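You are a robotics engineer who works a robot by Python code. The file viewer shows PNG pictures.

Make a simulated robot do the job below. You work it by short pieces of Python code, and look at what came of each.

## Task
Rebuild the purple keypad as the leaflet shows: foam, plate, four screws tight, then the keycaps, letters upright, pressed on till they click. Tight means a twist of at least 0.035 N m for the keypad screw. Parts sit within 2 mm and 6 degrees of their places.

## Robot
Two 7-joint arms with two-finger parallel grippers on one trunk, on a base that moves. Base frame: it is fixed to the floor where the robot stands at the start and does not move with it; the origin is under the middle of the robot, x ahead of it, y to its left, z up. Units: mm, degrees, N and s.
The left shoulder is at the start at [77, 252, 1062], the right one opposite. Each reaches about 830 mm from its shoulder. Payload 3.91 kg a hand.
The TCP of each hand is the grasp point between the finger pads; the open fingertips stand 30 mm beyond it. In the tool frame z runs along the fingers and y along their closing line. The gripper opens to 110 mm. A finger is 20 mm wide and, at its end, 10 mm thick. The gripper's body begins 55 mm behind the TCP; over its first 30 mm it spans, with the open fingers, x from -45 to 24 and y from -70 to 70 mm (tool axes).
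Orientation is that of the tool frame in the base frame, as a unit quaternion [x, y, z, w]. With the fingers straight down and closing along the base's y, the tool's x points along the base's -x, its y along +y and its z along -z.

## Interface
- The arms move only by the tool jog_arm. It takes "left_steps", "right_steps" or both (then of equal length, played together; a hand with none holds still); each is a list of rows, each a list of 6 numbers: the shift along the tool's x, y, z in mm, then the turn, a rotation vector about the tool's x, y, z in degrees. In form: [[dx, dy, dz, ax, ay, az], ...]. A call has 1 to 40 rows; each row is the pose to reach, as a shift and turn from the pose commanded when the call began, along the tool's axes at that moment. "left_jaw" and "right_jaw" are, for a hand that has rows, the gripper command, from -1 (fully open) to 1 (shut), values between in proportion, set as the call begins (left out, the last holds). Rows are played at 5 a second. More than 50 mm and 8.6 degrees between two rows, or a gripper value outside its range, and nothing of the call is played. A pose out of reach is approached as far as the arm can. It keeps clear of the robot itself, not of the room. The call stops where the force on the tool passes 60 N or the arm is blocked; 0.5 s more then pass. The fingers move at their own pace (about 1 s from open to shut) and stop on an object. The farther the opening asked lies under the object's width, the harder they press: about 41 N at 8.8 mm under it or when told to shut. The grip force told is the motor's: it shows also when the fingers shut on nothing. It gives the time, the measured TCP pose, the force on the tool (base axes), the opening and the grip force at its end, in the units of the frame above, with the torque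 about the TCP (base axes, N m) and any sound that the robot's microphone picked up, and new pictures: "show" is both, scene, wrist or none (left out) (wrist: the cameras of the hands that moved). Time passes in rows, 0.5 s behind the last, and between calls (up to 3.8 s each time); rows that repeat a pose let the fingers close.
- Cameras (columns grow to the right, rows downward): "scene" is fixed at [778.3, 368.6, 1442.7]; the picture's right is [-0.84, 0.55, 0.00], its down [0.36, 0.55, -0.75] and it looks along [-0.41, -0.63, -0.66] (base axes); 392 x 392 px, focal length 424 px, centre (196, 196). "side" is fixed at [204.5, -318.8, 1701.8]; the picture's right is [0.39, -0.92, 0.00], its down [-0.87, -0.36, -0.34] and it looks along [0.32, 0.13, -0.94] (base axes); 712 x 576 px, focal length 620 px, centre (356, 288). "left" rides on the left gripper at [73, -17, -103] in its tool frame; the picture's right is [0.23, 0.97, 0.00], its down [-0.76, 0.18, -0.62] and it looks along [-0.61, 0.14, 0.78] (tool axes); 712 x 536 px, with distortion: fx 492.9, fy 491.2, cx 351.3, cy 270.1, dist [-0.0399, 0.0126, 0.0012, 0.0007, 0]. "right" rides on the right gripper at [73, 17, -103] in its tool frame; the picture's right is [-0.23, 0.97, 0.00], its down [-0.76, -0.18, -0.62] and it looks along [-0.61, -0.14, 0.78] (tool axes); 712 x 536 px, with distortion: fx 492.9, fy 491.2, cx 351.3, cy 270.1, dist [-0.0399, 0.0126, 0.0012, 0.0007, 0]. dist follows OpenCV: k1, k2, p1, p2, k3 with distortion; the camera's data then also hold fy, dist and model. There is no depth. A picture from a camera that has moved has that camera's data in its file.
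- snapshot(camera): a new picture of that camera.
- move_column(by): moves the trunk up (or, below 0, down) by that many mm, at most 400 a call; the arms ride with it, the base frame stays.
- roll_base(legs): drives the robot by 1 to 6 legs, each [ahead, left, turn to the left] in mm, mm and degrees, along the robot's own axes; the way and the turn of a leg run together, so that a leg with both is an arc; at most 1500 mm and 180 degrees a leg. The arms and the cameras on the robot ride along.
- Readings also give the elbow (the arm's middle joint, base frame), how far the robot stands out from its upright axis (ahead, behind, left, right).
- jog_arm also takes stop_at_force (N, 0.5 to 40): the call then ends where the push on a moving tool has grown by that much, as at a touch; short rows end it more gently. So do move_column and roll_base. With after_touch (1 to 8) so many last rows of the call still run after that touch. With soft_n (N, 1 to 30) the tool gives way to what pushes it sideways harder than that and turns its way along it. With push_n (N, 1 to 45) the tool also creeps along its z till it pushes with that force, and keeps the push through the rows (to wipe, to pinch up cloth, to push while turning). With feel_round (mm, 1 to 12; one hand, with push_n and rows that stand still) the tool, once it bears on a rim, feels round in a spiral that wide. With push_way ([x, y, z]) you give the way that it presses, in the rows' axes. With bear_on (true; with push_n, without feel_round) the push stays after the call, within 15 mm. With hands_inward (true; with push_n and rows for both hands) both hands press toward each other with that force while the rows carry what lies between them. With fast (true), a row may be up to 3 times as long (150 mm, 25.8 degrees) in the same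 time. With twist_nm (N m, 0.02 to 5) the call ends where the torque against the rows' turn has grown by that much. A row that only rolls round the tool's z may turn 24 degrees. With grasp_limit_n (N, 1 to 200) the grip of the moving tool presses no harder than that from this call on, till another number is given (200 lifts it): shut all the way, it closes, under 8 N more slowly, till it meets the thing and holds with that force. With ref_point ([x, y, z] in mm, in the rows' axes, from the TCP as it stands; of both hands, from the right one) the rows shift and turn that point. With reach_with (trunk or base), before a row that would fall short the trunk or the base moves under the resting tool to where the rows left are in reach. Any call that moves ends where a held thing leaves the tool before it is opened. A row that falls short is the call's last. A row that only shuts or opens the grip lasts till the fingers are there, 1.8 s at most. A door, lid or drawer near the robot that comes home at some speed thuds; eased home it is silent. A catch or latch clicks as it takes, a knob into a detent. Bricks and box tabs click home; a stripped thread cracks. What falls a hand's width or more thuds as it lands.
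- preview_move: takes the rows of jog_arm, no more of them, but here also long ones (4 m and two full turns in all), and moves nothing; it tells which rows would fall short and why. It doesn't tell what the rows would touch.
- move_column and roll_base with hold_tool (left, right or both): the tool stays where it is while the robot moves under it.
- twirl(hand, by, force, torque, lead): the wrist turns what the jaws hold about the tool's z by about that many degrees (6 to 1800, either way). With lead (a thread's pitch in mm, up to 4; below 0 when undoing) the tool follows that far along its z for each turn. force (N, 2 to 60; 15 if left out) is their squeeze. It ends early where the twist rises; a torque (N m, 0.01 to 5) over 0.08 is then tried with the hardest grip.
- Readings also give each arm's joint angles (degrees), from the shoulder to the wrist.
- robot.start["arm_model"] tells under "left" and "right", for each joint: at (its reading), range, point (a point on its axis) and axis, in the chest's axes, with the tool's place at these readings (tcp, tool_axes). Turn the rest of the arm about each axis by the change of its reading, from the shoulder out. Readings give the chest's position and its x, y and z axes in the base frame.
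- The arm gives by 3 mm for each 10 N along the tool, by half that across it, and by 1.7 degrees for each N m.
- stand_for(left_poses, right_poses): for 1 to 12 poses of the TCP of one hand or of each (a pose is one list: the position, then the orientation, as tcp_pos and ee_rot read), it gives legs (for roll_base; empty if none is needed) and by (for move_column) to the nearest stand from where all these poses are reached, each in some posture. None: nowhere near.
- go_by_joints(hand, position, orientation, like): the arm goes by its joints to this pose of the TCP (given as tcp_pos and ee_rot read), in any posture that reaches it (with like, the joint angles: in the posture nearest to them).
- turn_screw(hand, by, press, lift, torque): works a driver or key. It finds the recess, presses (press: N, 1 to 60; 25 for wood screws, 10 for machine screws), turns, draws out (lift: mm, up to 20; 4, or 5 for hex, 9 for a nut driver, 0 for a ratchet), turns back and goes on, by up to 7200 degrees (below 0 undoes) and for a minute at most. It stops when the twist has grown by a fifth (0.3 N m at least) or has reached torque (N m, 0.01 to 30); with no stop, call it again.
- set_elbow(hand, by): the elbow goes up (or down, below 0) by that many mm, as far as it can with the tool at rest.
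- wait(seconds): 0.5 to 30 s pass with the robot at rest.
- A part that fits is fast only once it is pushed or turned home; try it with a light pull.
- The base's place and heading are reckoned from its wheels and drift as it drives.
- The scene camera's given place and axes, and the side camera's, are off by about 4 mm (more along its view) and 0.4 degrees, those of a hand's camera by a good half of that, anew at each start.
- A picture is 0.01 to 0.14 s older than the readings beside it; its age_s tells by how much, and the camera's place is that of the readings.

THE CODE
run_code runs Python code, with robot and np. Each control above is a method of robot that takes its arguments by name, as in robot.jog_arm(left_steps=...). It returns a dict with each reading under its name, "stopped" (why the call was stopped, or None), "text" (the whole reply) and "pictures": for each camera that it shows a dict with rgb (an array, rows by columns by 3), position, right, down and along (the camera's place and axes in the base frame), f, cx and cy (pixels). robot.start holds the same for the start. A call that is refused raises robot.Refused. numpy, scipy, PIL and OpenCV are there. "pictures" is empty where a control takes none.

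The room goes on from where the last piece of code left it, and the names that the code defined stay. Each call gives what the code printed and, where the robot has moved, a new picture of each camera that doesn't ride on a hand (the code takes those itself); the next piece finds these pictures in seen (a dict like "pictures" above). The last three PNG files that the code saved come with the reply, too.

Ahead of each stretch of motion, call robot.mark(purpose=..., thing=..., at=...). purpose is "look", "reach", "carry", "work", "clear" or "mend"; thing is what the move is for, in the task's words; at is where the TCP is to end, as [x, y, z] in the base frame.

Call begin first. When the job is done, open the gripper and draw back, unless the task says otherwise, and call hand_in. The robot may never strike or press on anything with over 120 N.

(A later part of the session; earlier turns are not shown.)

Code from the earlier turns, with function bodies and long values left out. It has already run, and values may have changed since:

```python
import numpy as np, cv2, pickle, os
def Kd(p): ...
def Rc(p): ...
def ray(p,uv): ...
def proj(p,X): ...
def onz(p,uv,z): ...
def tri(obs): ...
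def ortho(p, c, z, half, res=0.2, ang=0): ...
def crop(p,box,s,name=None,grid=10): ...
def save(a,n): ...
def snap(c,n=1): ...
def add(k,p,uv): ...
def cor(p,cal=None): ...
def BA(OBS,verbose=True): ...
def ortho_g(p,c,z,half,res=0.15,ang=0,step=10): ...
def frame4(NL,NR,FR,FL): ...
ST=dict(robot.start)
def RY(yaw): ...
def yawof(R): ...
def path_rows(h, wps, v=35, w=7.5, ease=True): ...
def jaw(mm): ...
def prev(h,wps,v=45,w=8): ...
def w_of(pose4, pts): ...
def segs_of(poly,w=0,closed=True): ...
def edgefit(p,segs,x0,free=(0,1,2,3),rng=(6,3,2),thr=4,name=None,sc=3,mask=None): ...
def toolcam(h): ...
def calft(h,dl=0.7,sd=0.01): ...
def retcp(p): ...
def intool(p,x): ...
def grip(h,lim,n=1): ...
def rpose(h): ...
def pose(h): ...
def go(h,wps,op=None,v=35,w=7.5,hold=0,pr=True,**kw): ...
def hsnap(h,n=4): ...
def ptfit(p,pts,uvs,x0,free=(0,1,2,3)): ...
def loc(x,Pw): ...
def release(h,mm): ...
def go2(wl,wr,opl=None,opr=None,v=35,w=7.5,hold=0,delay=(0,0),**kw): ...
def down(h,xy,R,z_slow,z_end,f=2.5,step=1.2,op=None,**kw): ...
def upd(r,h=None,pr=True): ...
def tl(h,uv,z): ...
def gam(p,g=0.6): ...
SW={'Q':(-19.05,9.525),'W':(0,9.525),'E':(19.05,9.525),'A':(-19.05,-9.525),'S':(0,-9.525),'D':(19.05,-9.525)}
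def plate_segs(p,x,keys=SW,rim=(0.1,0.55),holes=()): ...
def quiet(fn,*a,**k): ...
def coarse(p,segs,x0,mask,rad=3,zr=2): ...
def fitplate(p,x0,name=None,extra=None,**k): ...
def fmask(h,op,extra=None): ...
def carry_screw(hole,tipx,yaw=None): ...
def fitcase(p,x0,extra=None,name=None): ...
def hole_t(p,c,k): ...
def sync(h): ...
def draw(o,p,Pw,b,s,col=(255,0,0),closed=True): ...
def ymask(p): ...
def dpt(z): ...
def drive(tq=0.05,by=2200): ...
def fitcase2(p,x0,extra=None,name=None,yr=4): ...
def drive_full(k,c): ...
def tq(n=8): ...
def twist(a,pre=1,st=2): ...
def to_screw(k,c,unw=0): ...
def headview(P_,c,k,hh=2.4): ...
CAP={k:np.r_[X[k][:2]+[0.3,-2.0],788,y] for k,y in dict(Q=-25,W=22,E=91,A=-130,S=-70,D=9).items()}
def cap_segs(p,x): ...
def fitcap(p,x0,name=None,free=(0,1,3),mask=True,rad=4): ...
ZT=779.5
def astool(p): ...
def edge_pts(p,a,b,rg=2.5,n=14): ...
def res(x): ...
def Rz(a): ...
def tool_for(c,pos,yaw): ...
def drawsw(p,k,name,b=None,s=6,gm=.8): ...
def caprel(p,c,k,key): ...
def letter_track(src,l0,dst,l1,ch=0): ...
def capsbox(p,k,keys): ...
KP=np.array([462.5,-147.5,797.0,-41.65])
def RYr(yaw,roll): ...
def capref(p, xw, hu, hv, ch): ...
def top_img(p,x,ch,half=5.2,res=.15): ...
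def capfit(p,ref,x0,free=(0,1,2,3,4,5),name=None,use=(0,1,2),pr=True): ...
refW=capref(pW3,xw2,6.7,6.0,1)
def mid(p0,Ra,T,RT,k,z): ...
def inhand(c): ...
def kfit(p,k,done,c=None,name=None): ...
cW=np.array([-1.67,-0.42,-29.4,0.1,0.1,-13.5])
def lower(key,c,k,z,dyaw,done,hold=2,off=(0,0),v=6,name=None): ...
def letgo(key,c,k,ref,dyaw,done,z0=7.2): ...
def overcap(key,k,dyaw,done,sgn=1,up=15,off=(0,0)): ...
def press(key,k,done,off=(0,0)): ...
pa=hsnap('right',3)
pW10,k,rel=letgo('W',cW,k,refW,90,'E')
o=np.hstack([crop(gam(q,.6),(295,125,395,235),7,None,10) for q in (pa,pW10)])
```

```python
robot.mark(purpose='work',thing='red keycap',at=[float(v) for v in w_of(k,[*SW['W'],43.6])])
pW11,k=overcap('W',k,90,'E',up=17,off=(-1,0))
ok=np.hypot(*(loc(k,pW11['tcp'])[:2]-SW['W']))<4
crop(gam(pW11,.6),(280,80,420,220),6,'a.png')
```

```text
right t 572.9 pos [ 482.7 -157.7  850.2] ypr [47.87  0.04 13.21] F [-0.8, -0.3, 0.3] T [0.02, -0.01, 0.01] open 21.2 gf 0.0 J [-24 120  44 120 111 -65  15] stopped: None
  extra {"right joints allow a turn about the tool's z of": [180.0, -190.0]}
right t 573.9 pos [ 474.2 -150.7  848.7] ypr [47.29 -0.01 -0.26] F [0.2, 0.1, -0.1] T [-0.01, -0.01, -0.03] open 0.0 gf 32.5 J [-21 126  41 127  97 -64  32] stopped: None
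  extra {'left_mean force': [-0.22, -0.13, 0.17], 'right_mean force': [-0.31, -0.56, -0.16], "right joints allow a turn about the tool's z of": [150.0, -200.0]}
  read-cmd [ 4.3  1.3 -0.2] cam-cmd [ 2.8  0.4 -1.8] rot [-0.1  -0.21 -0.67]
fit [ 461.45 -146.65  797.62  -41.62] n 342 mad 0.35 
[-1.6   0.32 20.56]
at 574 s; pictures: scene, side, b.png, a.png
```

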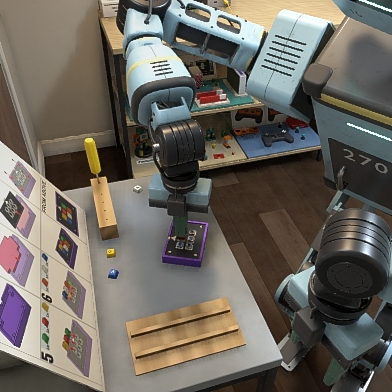

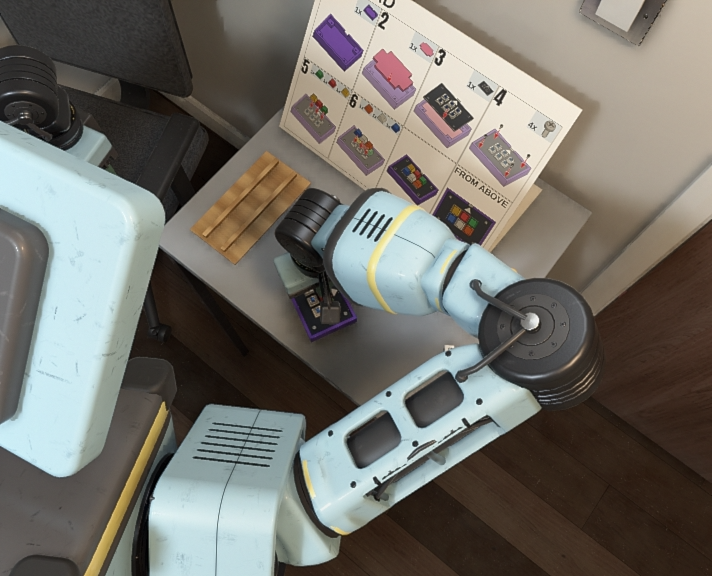

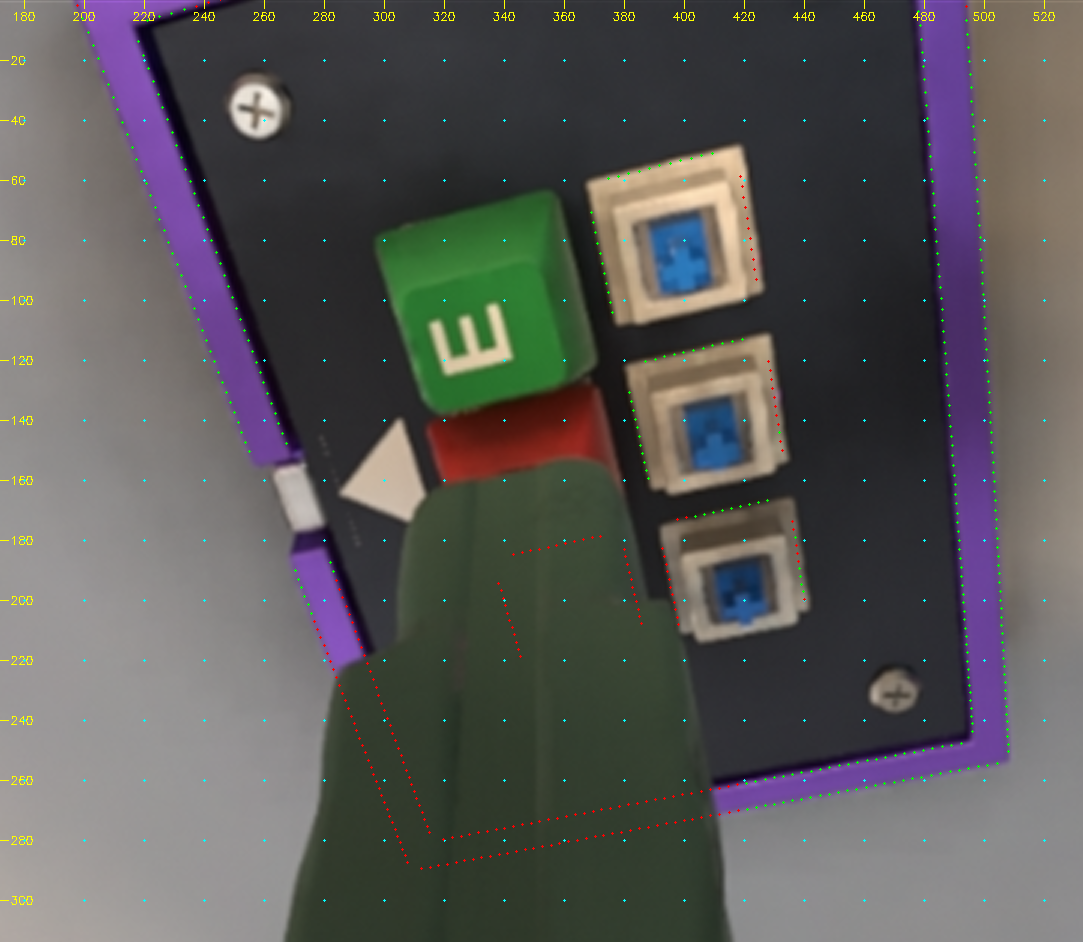

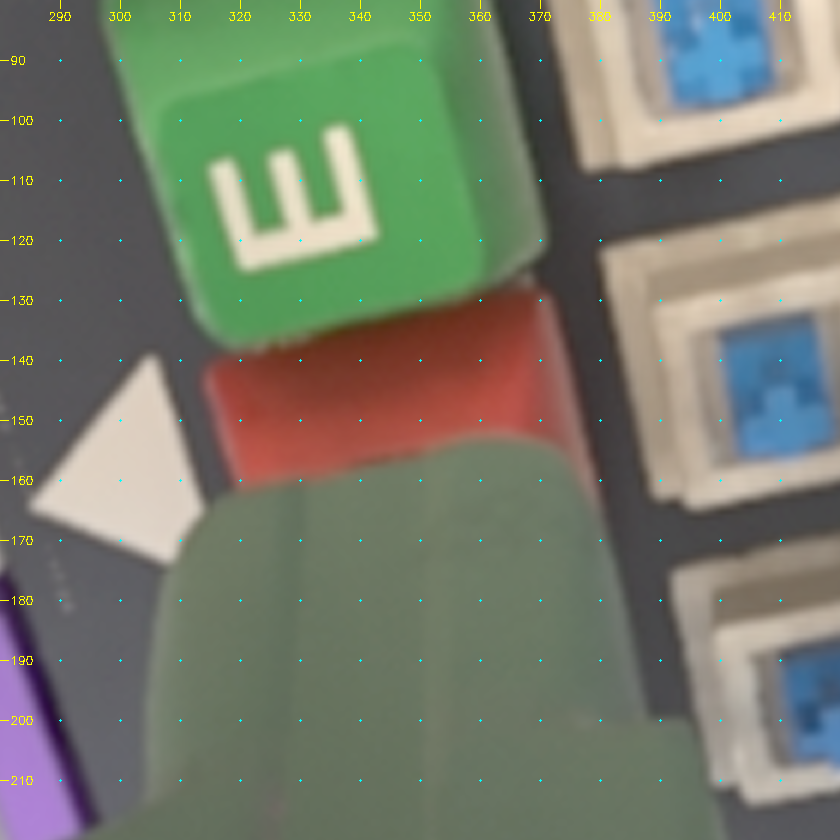

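```python
r=press('W',k,'E',off=(-0.8,0))
```

```text
right t 575.9 pos [ 472.3 -152.2  840.6] ypr [47.39 -0.28 -0.5 ] F [-0.7, -2.6, 13.6] T [-0.1, 0.06, -0.03] open 0.0 gf 31.7 J [-22 127  41 128  96 -63  32] stopped: None
  extra {"right joints allow a turn about the tool's z of": [140.0, -200.0], 'heard': 'snap, click'}
  rows z [846.4 845.1 843.8 842.5 841.2 839.9 838.6 837.3 836. ]
  read-cmd [3.2 0.2 4.6] cam-cmd [3.1 0.4 3.3] rot [-0.11 -0.31 -0.58]
fit [ 461.69 -149.41  800.51  -41.59] n 256 mad 0.13 
[-2.7  -2.01  4.81]
at 576 s; pictures: scene, side, c.png
```

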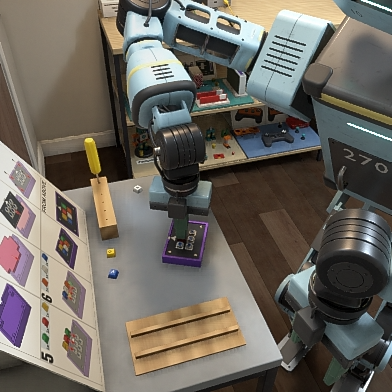

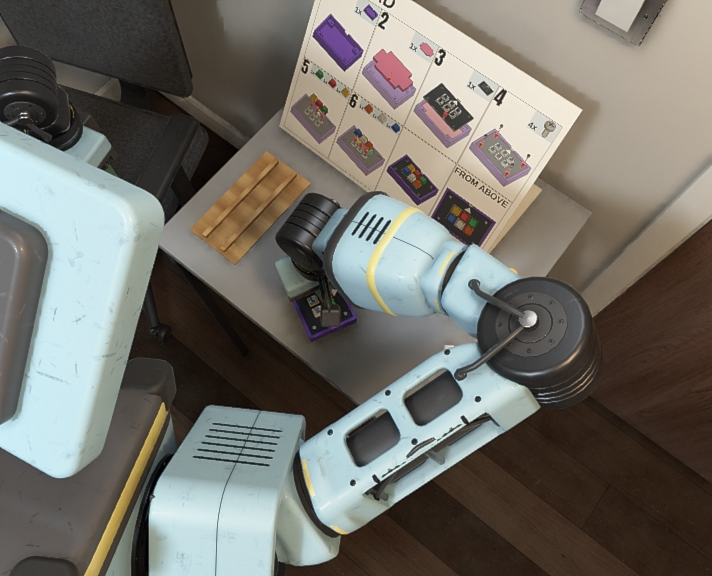

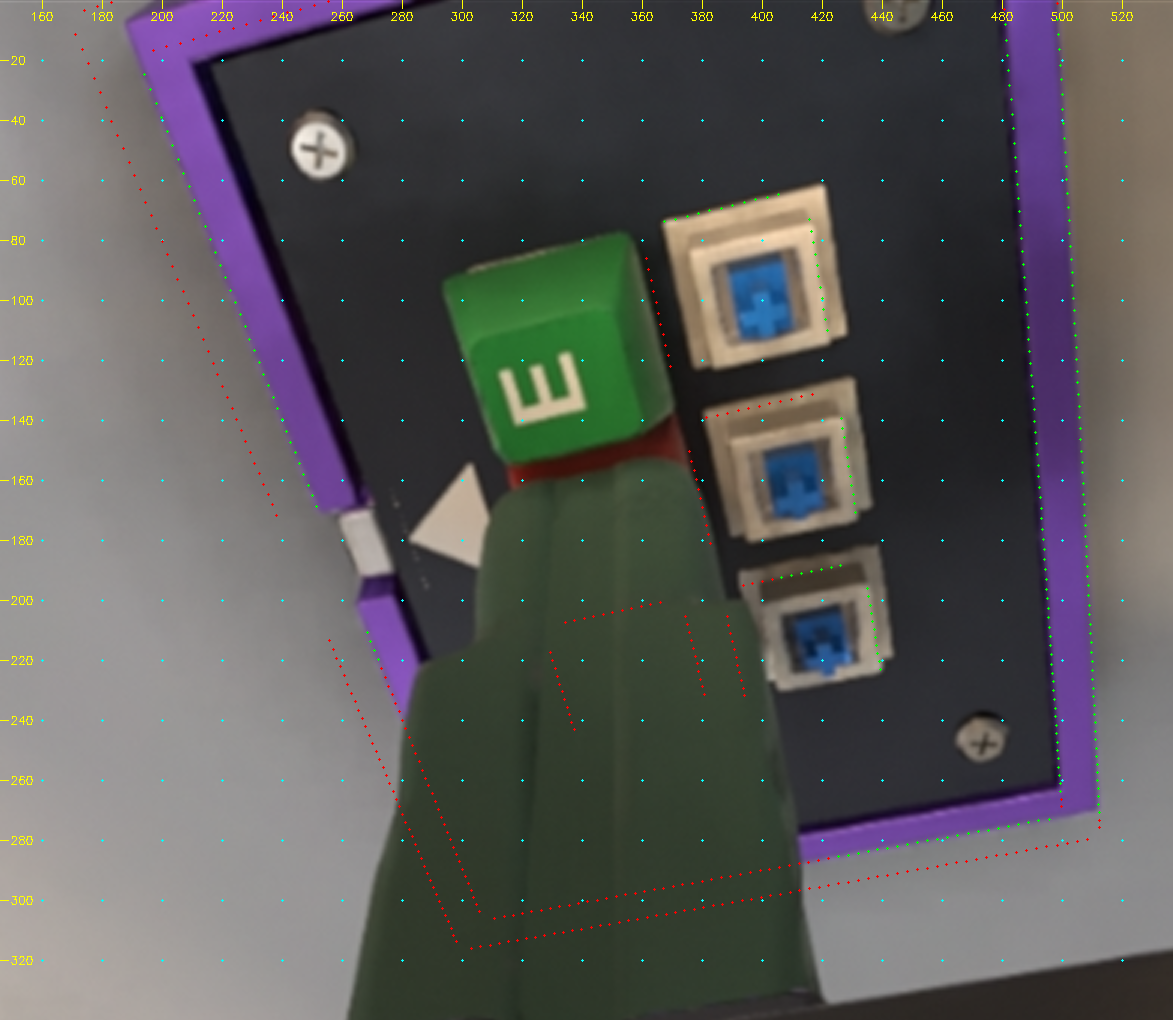

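```python
def press(key,k,done,off=(0,0)):
    tp=w_of(k,[SW[key][0]+off[0],SW[key][1]+off[1],16.6+30.7])
    r=down('right',tp,pose('right')[1],tp[2]+1.5,tp[2]-9.1,f=15,step=1.3)
    p=hsnap('right',4); k2=kfit(p,k-[0,0,0 if r['stopped'] else 4.5,0],done+key,None,'c.png'); print((loc(k2,p['tcp'])-[*SW[key],30.7]).round(2)); return r
p=hsnap('right',4); k2=kfit(p,k-[0,0,4.5,0],'EW'); print((loc(k2,p['tcp'])-[*SW['W'],30.7]).round(2))
p0,Ra=pose('right'); Q=np.array(CAP['Q'],float)-[2.5,0,0,0]; print(Q)
Rg=RYr(65,0.6); T=np.r_[Q[:2],828]
wps=[(p0+[0,0,16],Ra),mid(p0,Ra,T,Rg,.35,860),mid(p0,Ra,T,Rg,.9,848),(T,Rg)]
prev('right',wps)
robot.mark(purpose='reach',thing='yellow keycap',at=[float(Q[0]),float(Q[1]),810.])
r=go('right',wps[:1],v=9)
r=go('right',wps[1:],op=27,hold=2)
p=hsnap('right',4); pQ0=p; save(p['rgb'],'b.png')
xQ=fitcap(p,[*Q[:2],ZT,-25],'a.png',rad=6); print(intool(p,xQ))
```

```text
read-cmd [3.2 0.2 4.6] cam-cmd [3.1 0.4 3.3] rot [-0.11 -0.31 -0.58]
fit [ 462.14 -146.38  792.62  -41.6 ] n 351 mad 0.35 
[-0.13 -0.34 12.71]
[ 605.06104744 -210.94376538  788.          -25.        ]
every row is in reach
right t 577.0 pos [ 472.5 -150.   850.5] ypr [47.44 -0.16 -0.2 ] F [-0.2, -0.2, -0.9] T [-0.01, 0.01, -0.01] open 0.0 gf 31.8 J [-20 126  41 128  97 -64  32] stopped: None
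  extra {"right joints allow a turn about the tool's z of": [150.0, -200.0]}
right t 578.8 pos [ 607.5 -211.4  829.4] ypr [64.27  0.11  0.47] F [0.0, -0.1, 1.3] T [-0.01, 0.01, 0.01] open 27.0 gf 0.1 J [-31 127  44  97 105 -66 -14] stopped: None
  extra {'left_mean force': [0.18, 0.08, -0.32], 'right_mean force': [0.2, -0.06, -0.9], "right joints allow a turn about the tool's z of": [200.0, -160.0]}
  read-cmd [ 2.4 -0.5  1.4] cam-cmd [ 2.1 -0.4  0.3] rot [-0.11  0.02 -0.55]
fit [ 603.59 -209.17  779.5   -23.16] n 134 mad 0.18 seg [-0.0, -0.0, -0.0, 1.0, 1.0, 1.0, -0.4, 0.4, 0.1, 0.1, 0.1, 0.2]
[ -0.98   1.58  48.52 -88.16]
at 579 s; pictures: scene, side, b.png, a.png
```

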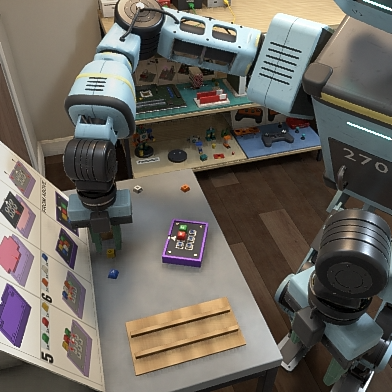

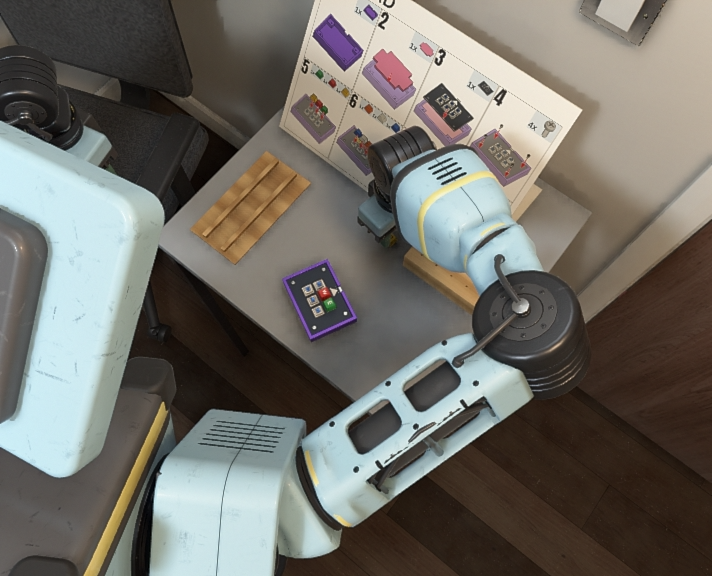

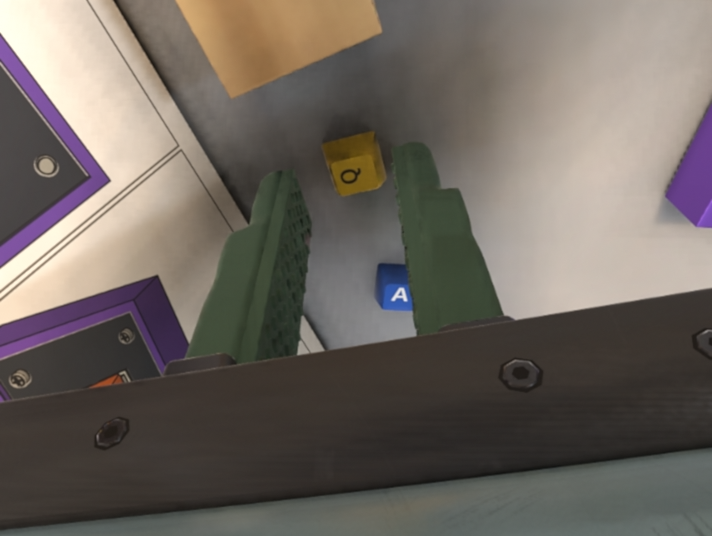

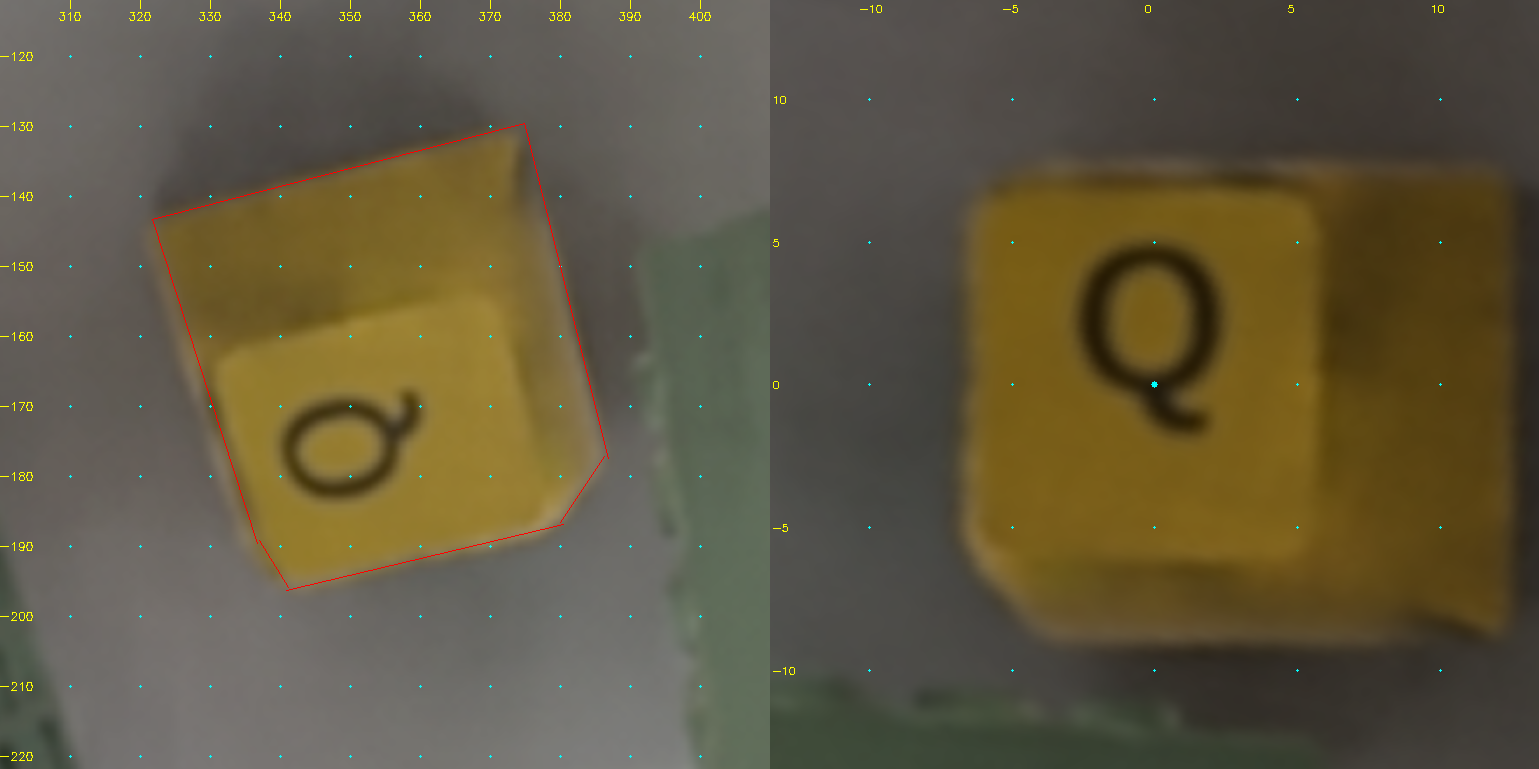

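```python
Rg=RYr(xQ[3]+90,0.7); t=xQ[:3]-Rg.apply([1.5,-1.3,30.7])
r=down('right',t,Rg,812.2,809.2,f=6,step=1.0)
p=hsnap('right',8); pQ1=p
xQ=fitcap(p,xQ,'a.png'); it=intool(p,xQ); print(it)
if -3<it[1]<-0.5 and ST['right_force'][2]>0.6:
    r=release('right',15.9); pQ2=hsnap('right',3)
    o=np.hstack([crop(gam(q,.7),(300,135,395,235),8,None,5) for q in (pQ1,pQ2)]); save(o,'b.png')
```

```text
right t 580.5 pos [ 605.7 -208.7  809.7] ypr [66.08  0.2   0.54] F [-0.3, -0.4, 1.9] T [-0.06, 0.01, -0.07] open 27.0 gf 0.1 J [-33 128  44  97 104 -63 -15] stopped: None
  extra {"right joints allow a turn about the tool's z of": [200.0, -150.0]}
  rows z [824.  820.1 816.2 812.2 811.2 810.2 809.2]
  read-cmd [ 2.4 -1.3  0.5] cam-cmd [ 2.3 -0.2  1.2] rot [-0.14 -0.04 -0.9 ]
fit [ 603.34 -210.1   779.5   -23.29] n 126 mad 0.12 seg [-0.1, -0.1, -0.1, 0.3, 0.3, 0.3, -0.4, -0.4, 0.0, 0.0, 0.0, 0.2]
[  2.46  -1.43  29.68 -90.13]
right t 581.1 pos [ 606.1 -208.4  809.8] ypr [66.08  0.    0.41] F [-0.2, 0.1, 2.3] T [0.01, -0.04, -0.01] open 17.6 gf 6.1 J [-33 128  44  97 104 -63 -15] stopped: None
  extra {'left_mean force': [-0.16, -0.22, -0.16], 'right_mean force': [-0.09, -0.8, 2.21], "right joints allow a turn about the tool's z of": [200.0, -150.0]}
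  read-cmd [ 2.8 -1.   0.6] cam-cmd [2.7 0.1 1.1] rot [-0.14 -0.12 -0.91]
at 581 s; pictures: scene, side, a.png, b.png
```

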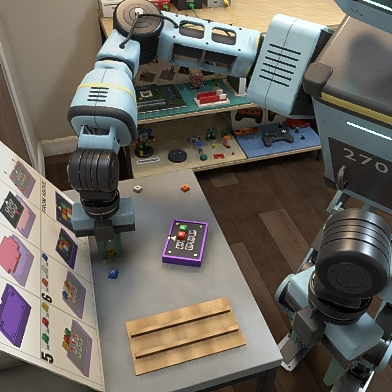

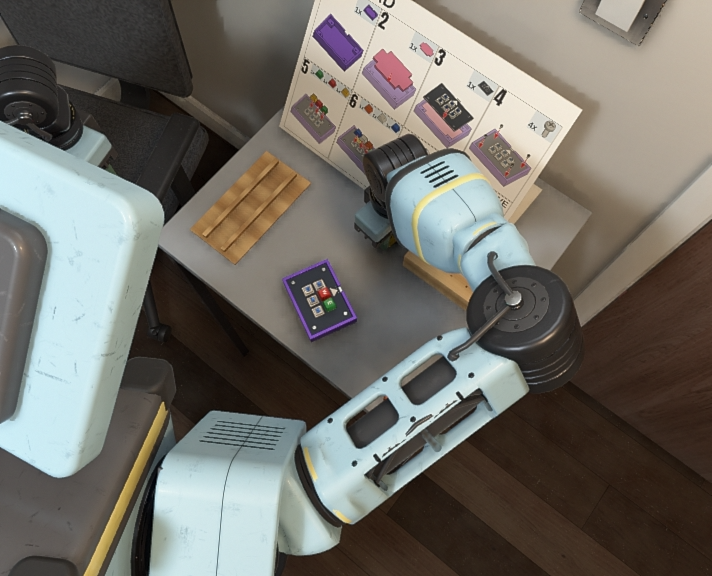

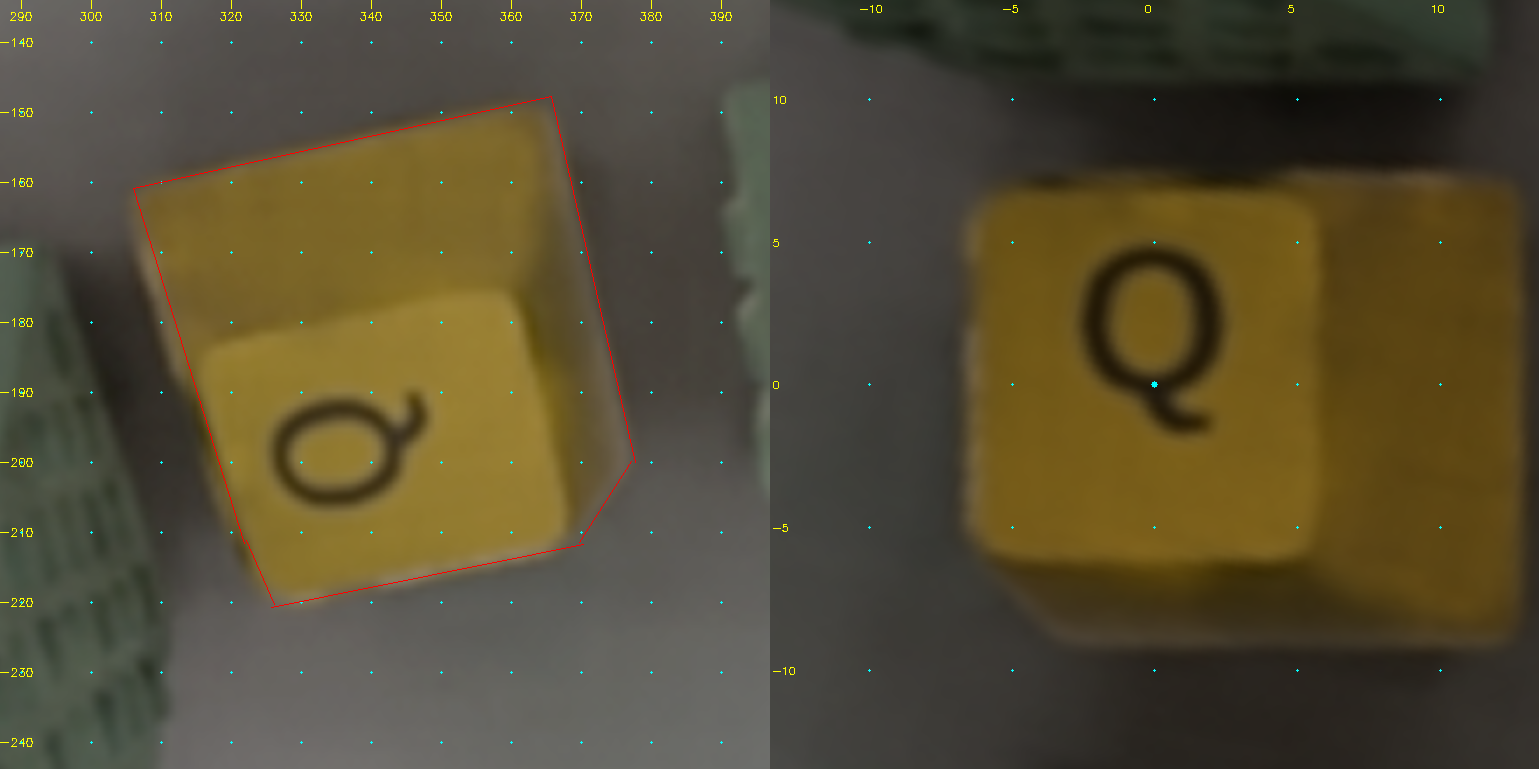

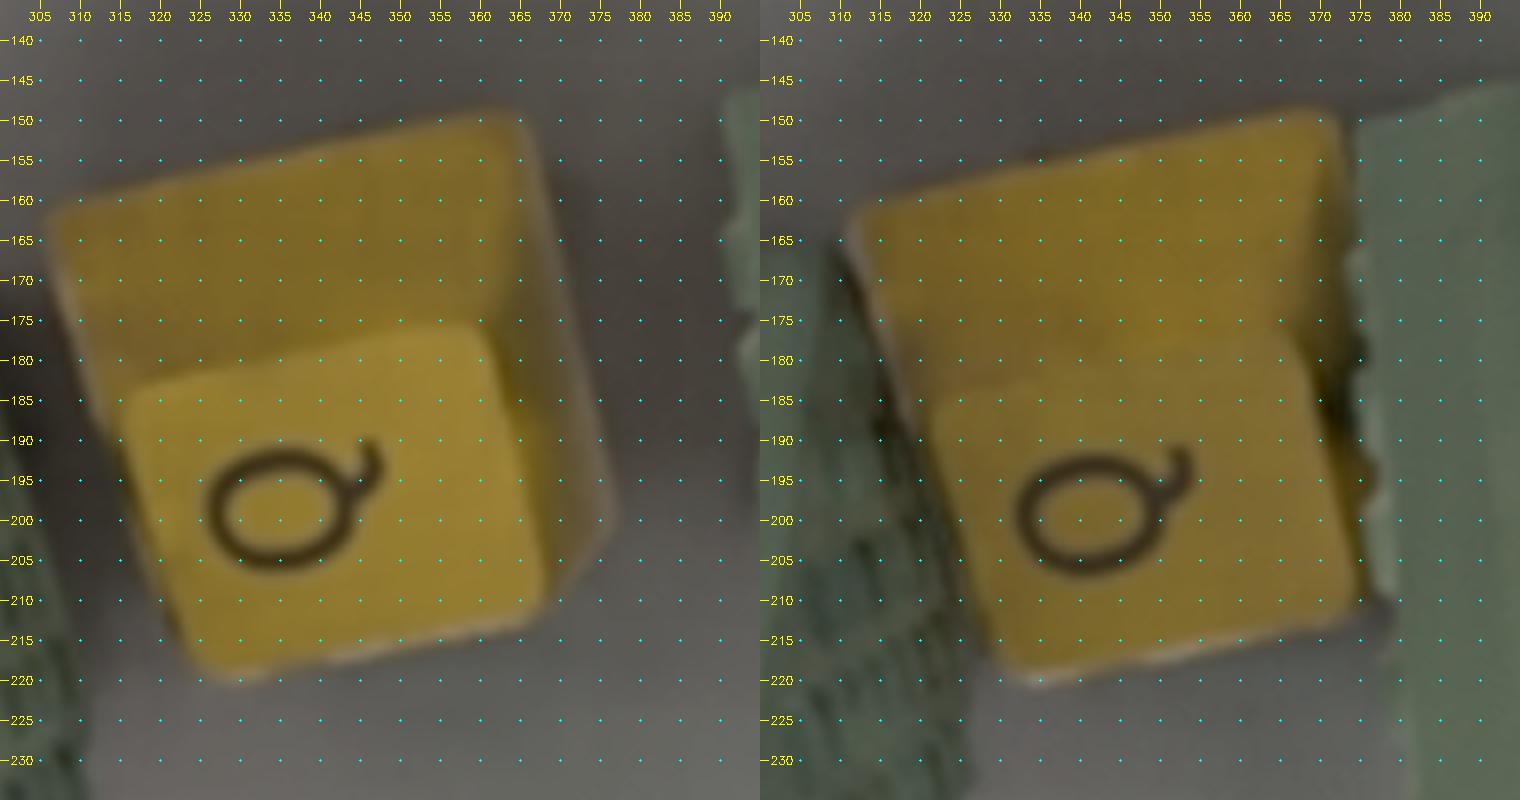

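```python
tg=w_of(KP,[*SW['Q'],37]); robot.mark(purpose='carry',thing='yellow keycap',at=[float(v) for v in tg])
p0,Ra=pose('right')
r=go('right',[(p0+[-2,1,8],Ra)],v=5,hold=1)
pQ3=hsnap('right',8)
o=np.hstack([crop(gam(q,.7),(300,135,395,235),8,None,5) for q in (pQ2,pQ3)]); save(o,'a.png')
```

```text
right t 582.1 pos [ 605.4 -206.1  817.4] ypr [66.08  0.    0.41] F [-0.3, -0.1, -0.3] T [0.02, -0.01, -0.03] open 17.3 gf 6.0 J [-32 128  44  98 104 -64 -15] stopped: None
  extra {"right joints allow a turn about the tool's z of": [200.0, -150.0]}
  read-cmd [4.1 0.3 0.2] cam-cmd [ 1.9  1.6 -1.1] rot [-0.1  -0.04 -0.79]
at 582 s; pictures: scene, side, a.png
```

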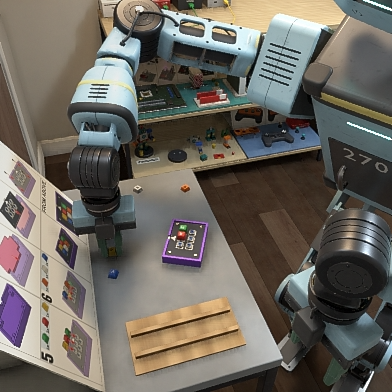

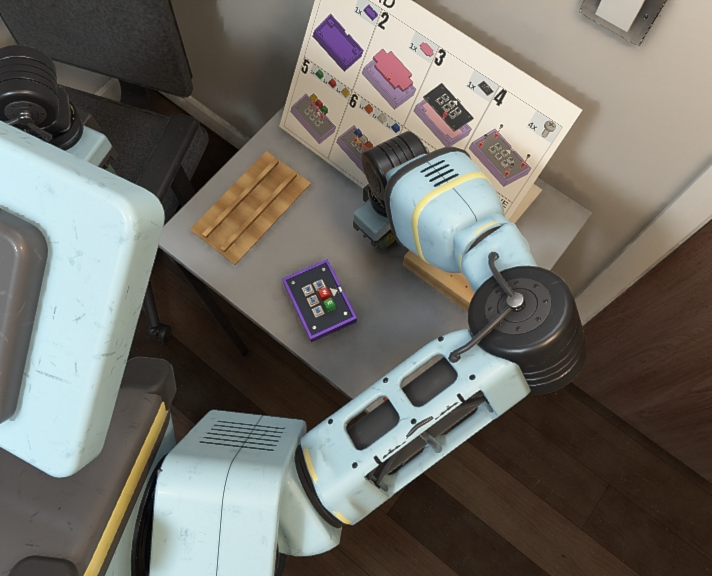

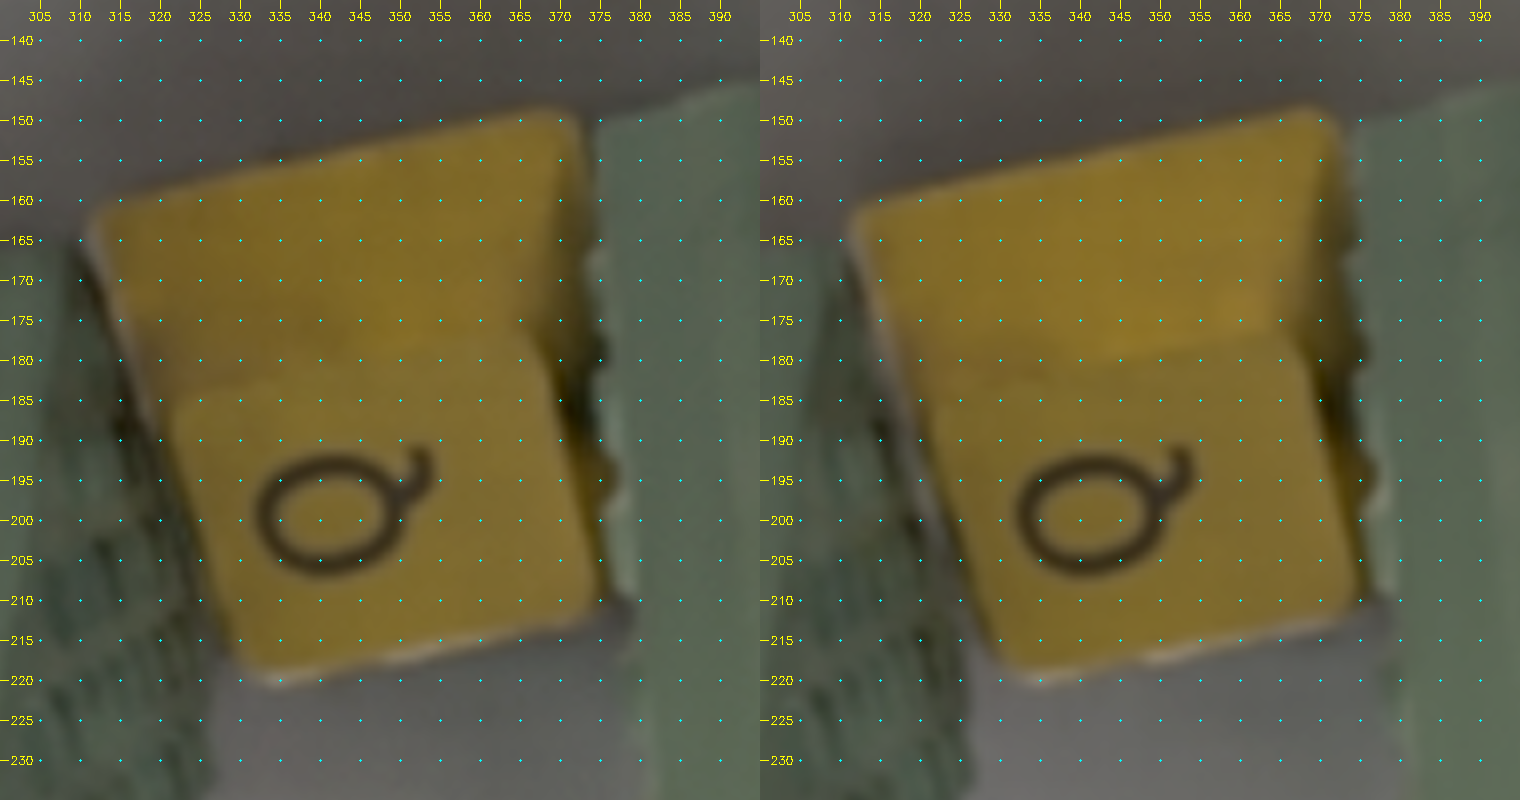

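```python
def refpose(p,xw,dy,yaw):
    # slide the fitted base centre along the view ray to the fingertip plane
    c=cor(p)['position']; d=xw[:3]-c; zt=p['tcp'][2]-30.7; return np.r_[c+d*(zt-c[2])/d[2]+p['Rt'].apply([0,dy,0]),yaw]
refQ=capref(pQ1,refpose(pQ1,xQ,-0.3,xQ[3]+90),6.7,6.0,1)
cQ=capfit(astool(pQ3),refQ,[-2,0,-30.7,0.1,0,0],free=(0,1,2,4,5),use=(0,2))
T,RT=tool_for(cQ,w_of(KP,[*SW['Q'],19]),KP[3]+90); print(T,yawof(RT))
p0,Ra=pose('right')
wps=[mid(p0,Ra,T,RT,.4,846),mid(p0,Ra,T,RT,.85,853),(T,RT)]
r=go('right',wps,v=30,hold=2)
p=hsnap('right',6); pQ4=p; save(p['rgb'],'b.png')
c2=capfit(astool(p),refQ,cQ,free=(0,1,2,4,5),use=(0,2))
k=kfit(p,KP,'EW',cQ,'a.png'); drawsw(p,k,'c.png'); print(caprel(p,cQ,k,'Q'))
```

```text
line [-0.002 -8.762]
  line [-0.003 -5.929]
  line [-0.004  6.466]
cap [ -1.9   -0.08 -30.26   0.1   -1.87  -0.32] cost 1.66 ncc 0.993
[ 482.95260465 -138.98019097  846.30899379] [48.24463517 -1.87203172  0.32836425]
right t 583.9 pos [ 486.9 -138.2  846.6] ypr [47.9  -1.88  0.29] F [-0.1, -0.3, -0.2] T [-0.03, -0.01, 0.02] open 17.3 gf 6.6 J [-22 128  42 125  97 -61  30] stopped: None
  extra {'left_mean force': [0.3, 0.2, -0.22], 'right_mean force': [-0.23, 0.29, -0.31], "right joints allow a turn about the tool's z of": [150.0, -200.0]}
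  read-cmd [3.9 0.8 0.3] cam-cmd [2.9 0.8 0.1] rot [ 0.05 -0.07 -0.46]
cap [ -1.93  -0.16 -30.18   0.1   -1.82  -0.87] cost 2.33 ncc 0.991
fit [ 461.98 -146.33  797.55  -41.93] n 287 mad 0.32 
[ 0.48  1.07 18.45 90.28  0.    0.  ]
at 584 s; pictures: scene, side, b.png, a.png, c.png
```

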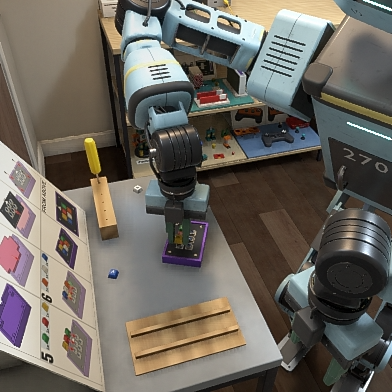

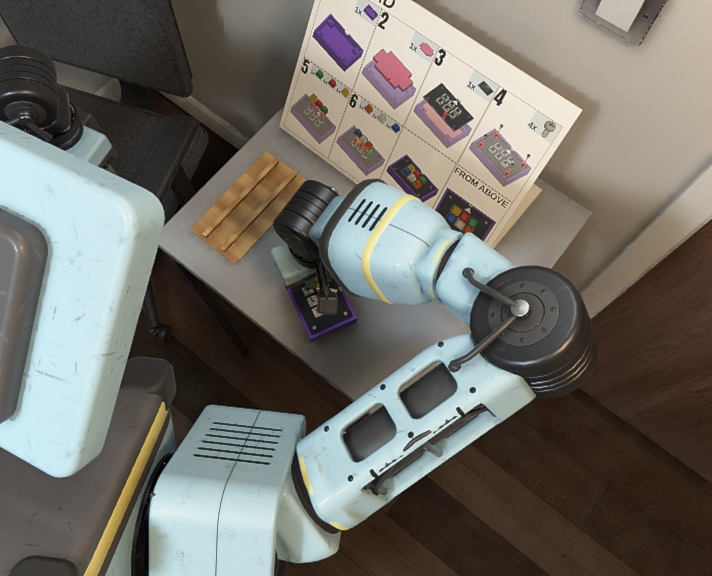

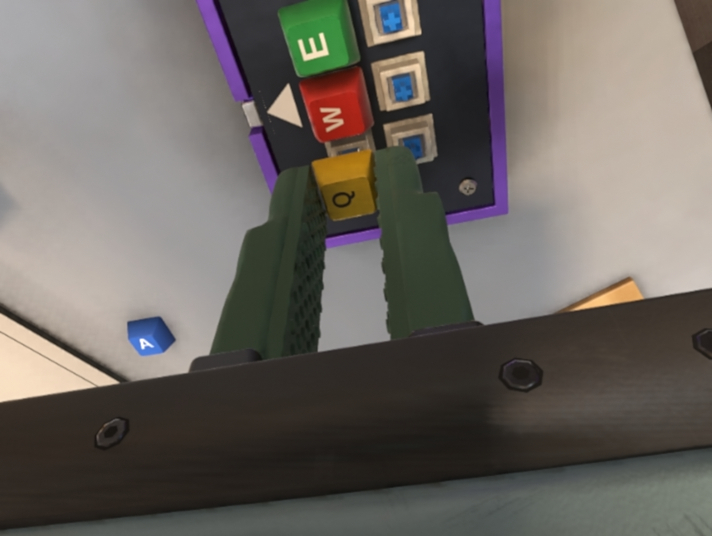

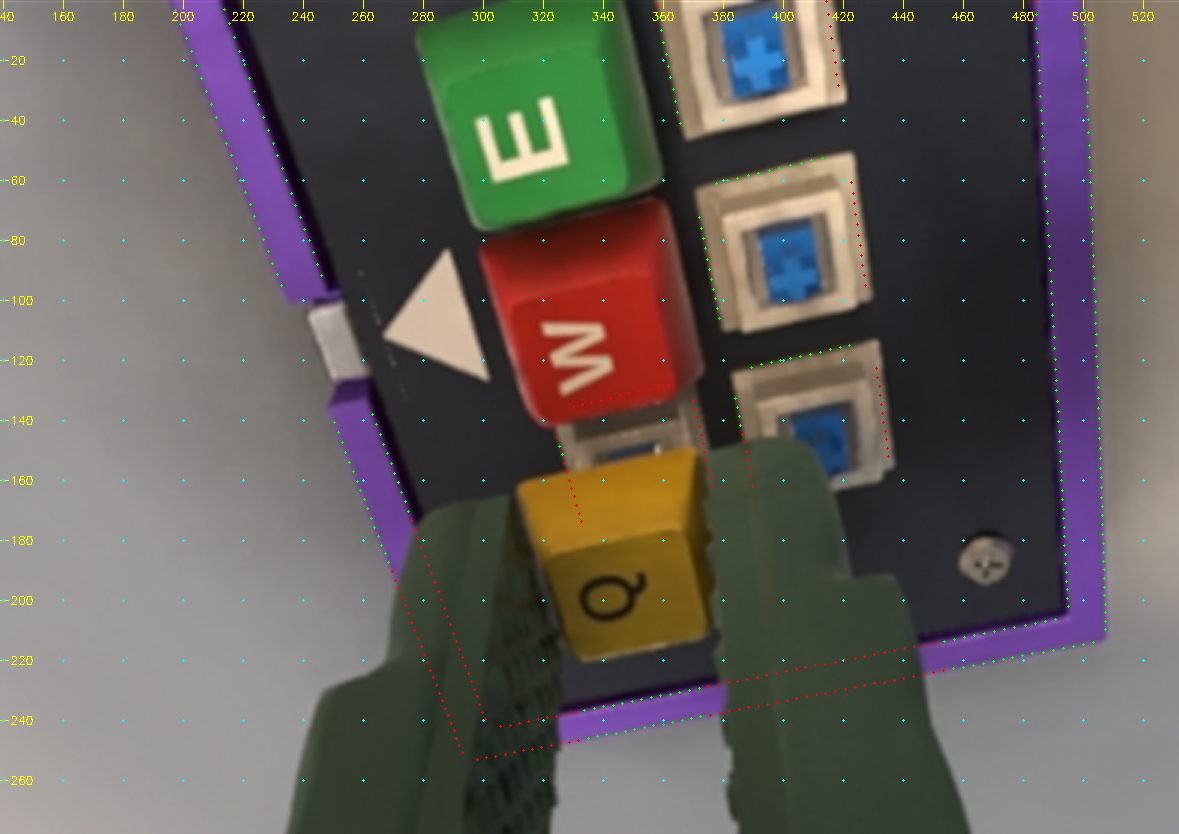

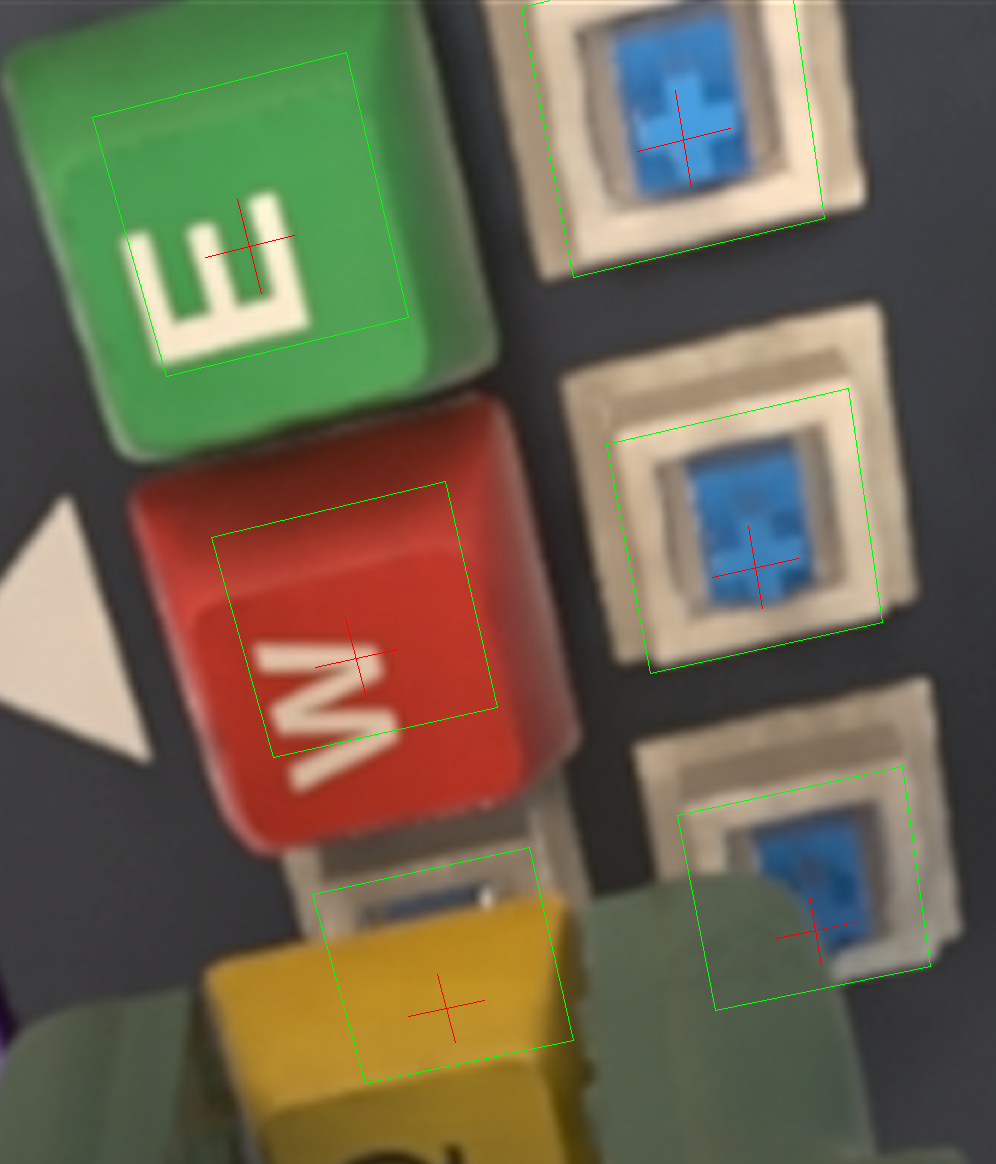

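```python
RIMO=(0.3,0.3)
cQ=capfit(astool(pQ4),refQ,[-1.8,0,-30.6,0.1,0,0],free=(0,1,5),use=(0,))
k=kfit(pQ4,k,'EW',cQ); print(caprel(pQ4,cQ,k,'Q'))
pQ5,k,rel=lower('Q',cQ,k,12.3,90,'EW',v=4); drawsw(pQ5,k,'b.png')
pQ6,k,rel=lower('Q',cQ,k,11.0,90,'EW',off=rel[:2]*0.25,name='a.png')
```

```text
cap [ -1.42  -0.31 -30.6    0.1    0.    -1.44] cost 3.69 ncc 0.989
fit [ 461.73 -146.24  797.33  -41.79] n 315 mad 0.49 
[-0.09  1.59 18.35 90.14 -1.87 -1.12]
right t 584.9 pos [ 487.3 -136.   840.8] ypr [47.65 -0.06  0.98] F [-0.1, 0.3, -0.7] T [-0.01, 0.03, 0.03] open 17.3 gf 6.4 J [-24 130  42 123  99 -62  30] stopped: None
  extra {'left_mean force': [-0.06, 0.12, 0.13], 'right_mean force': [-0.28, 0.14, -0.02], "right joints allow a turn about the tool's z of": [150.0, -200.0]}
  read-cmd [4.5 1.6 0.6] cam-cmd [ 1.6  1.1 -0.7] rot [-0.36 -0.34 -0.48]
fit [ 461.94 -146.66  797.31  -41.72] n 315 mad 0.49 
[-0.16 -0.41 12.32 89.93  0.    0.  ]
right t 585.6 pos [ 487.  -137.4  838. ] ypr [47.65 -0.06  0.98] F [-0.1, 0.2, -0.4] T [0.04, 0.01, 0.01] open 17.3 gf 5.6 J [-24 130  42 123  99 -61  30] stopped: None
  extra {'left_mean force': [0.2, 0.01, -0.07], 'right_mean force': [0.18, -0.06, -0.01], "right joints allow a turn about the tool's z of": [150.0, -200.0]}
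  read-cmd [ 4.   0.5 -0.9] cam-cmd [ 1.4  0.8 -0.7] rot [-0.28 -0.39 -0.66]
fit [ 462.11 -147.06  797.45  -41.61] n 314 mad 0.48 
[-0.21 -0.47 10.87 89.88  0.    0.  ]
at 586 s; pictures: scene, side, b.png, a.png
```

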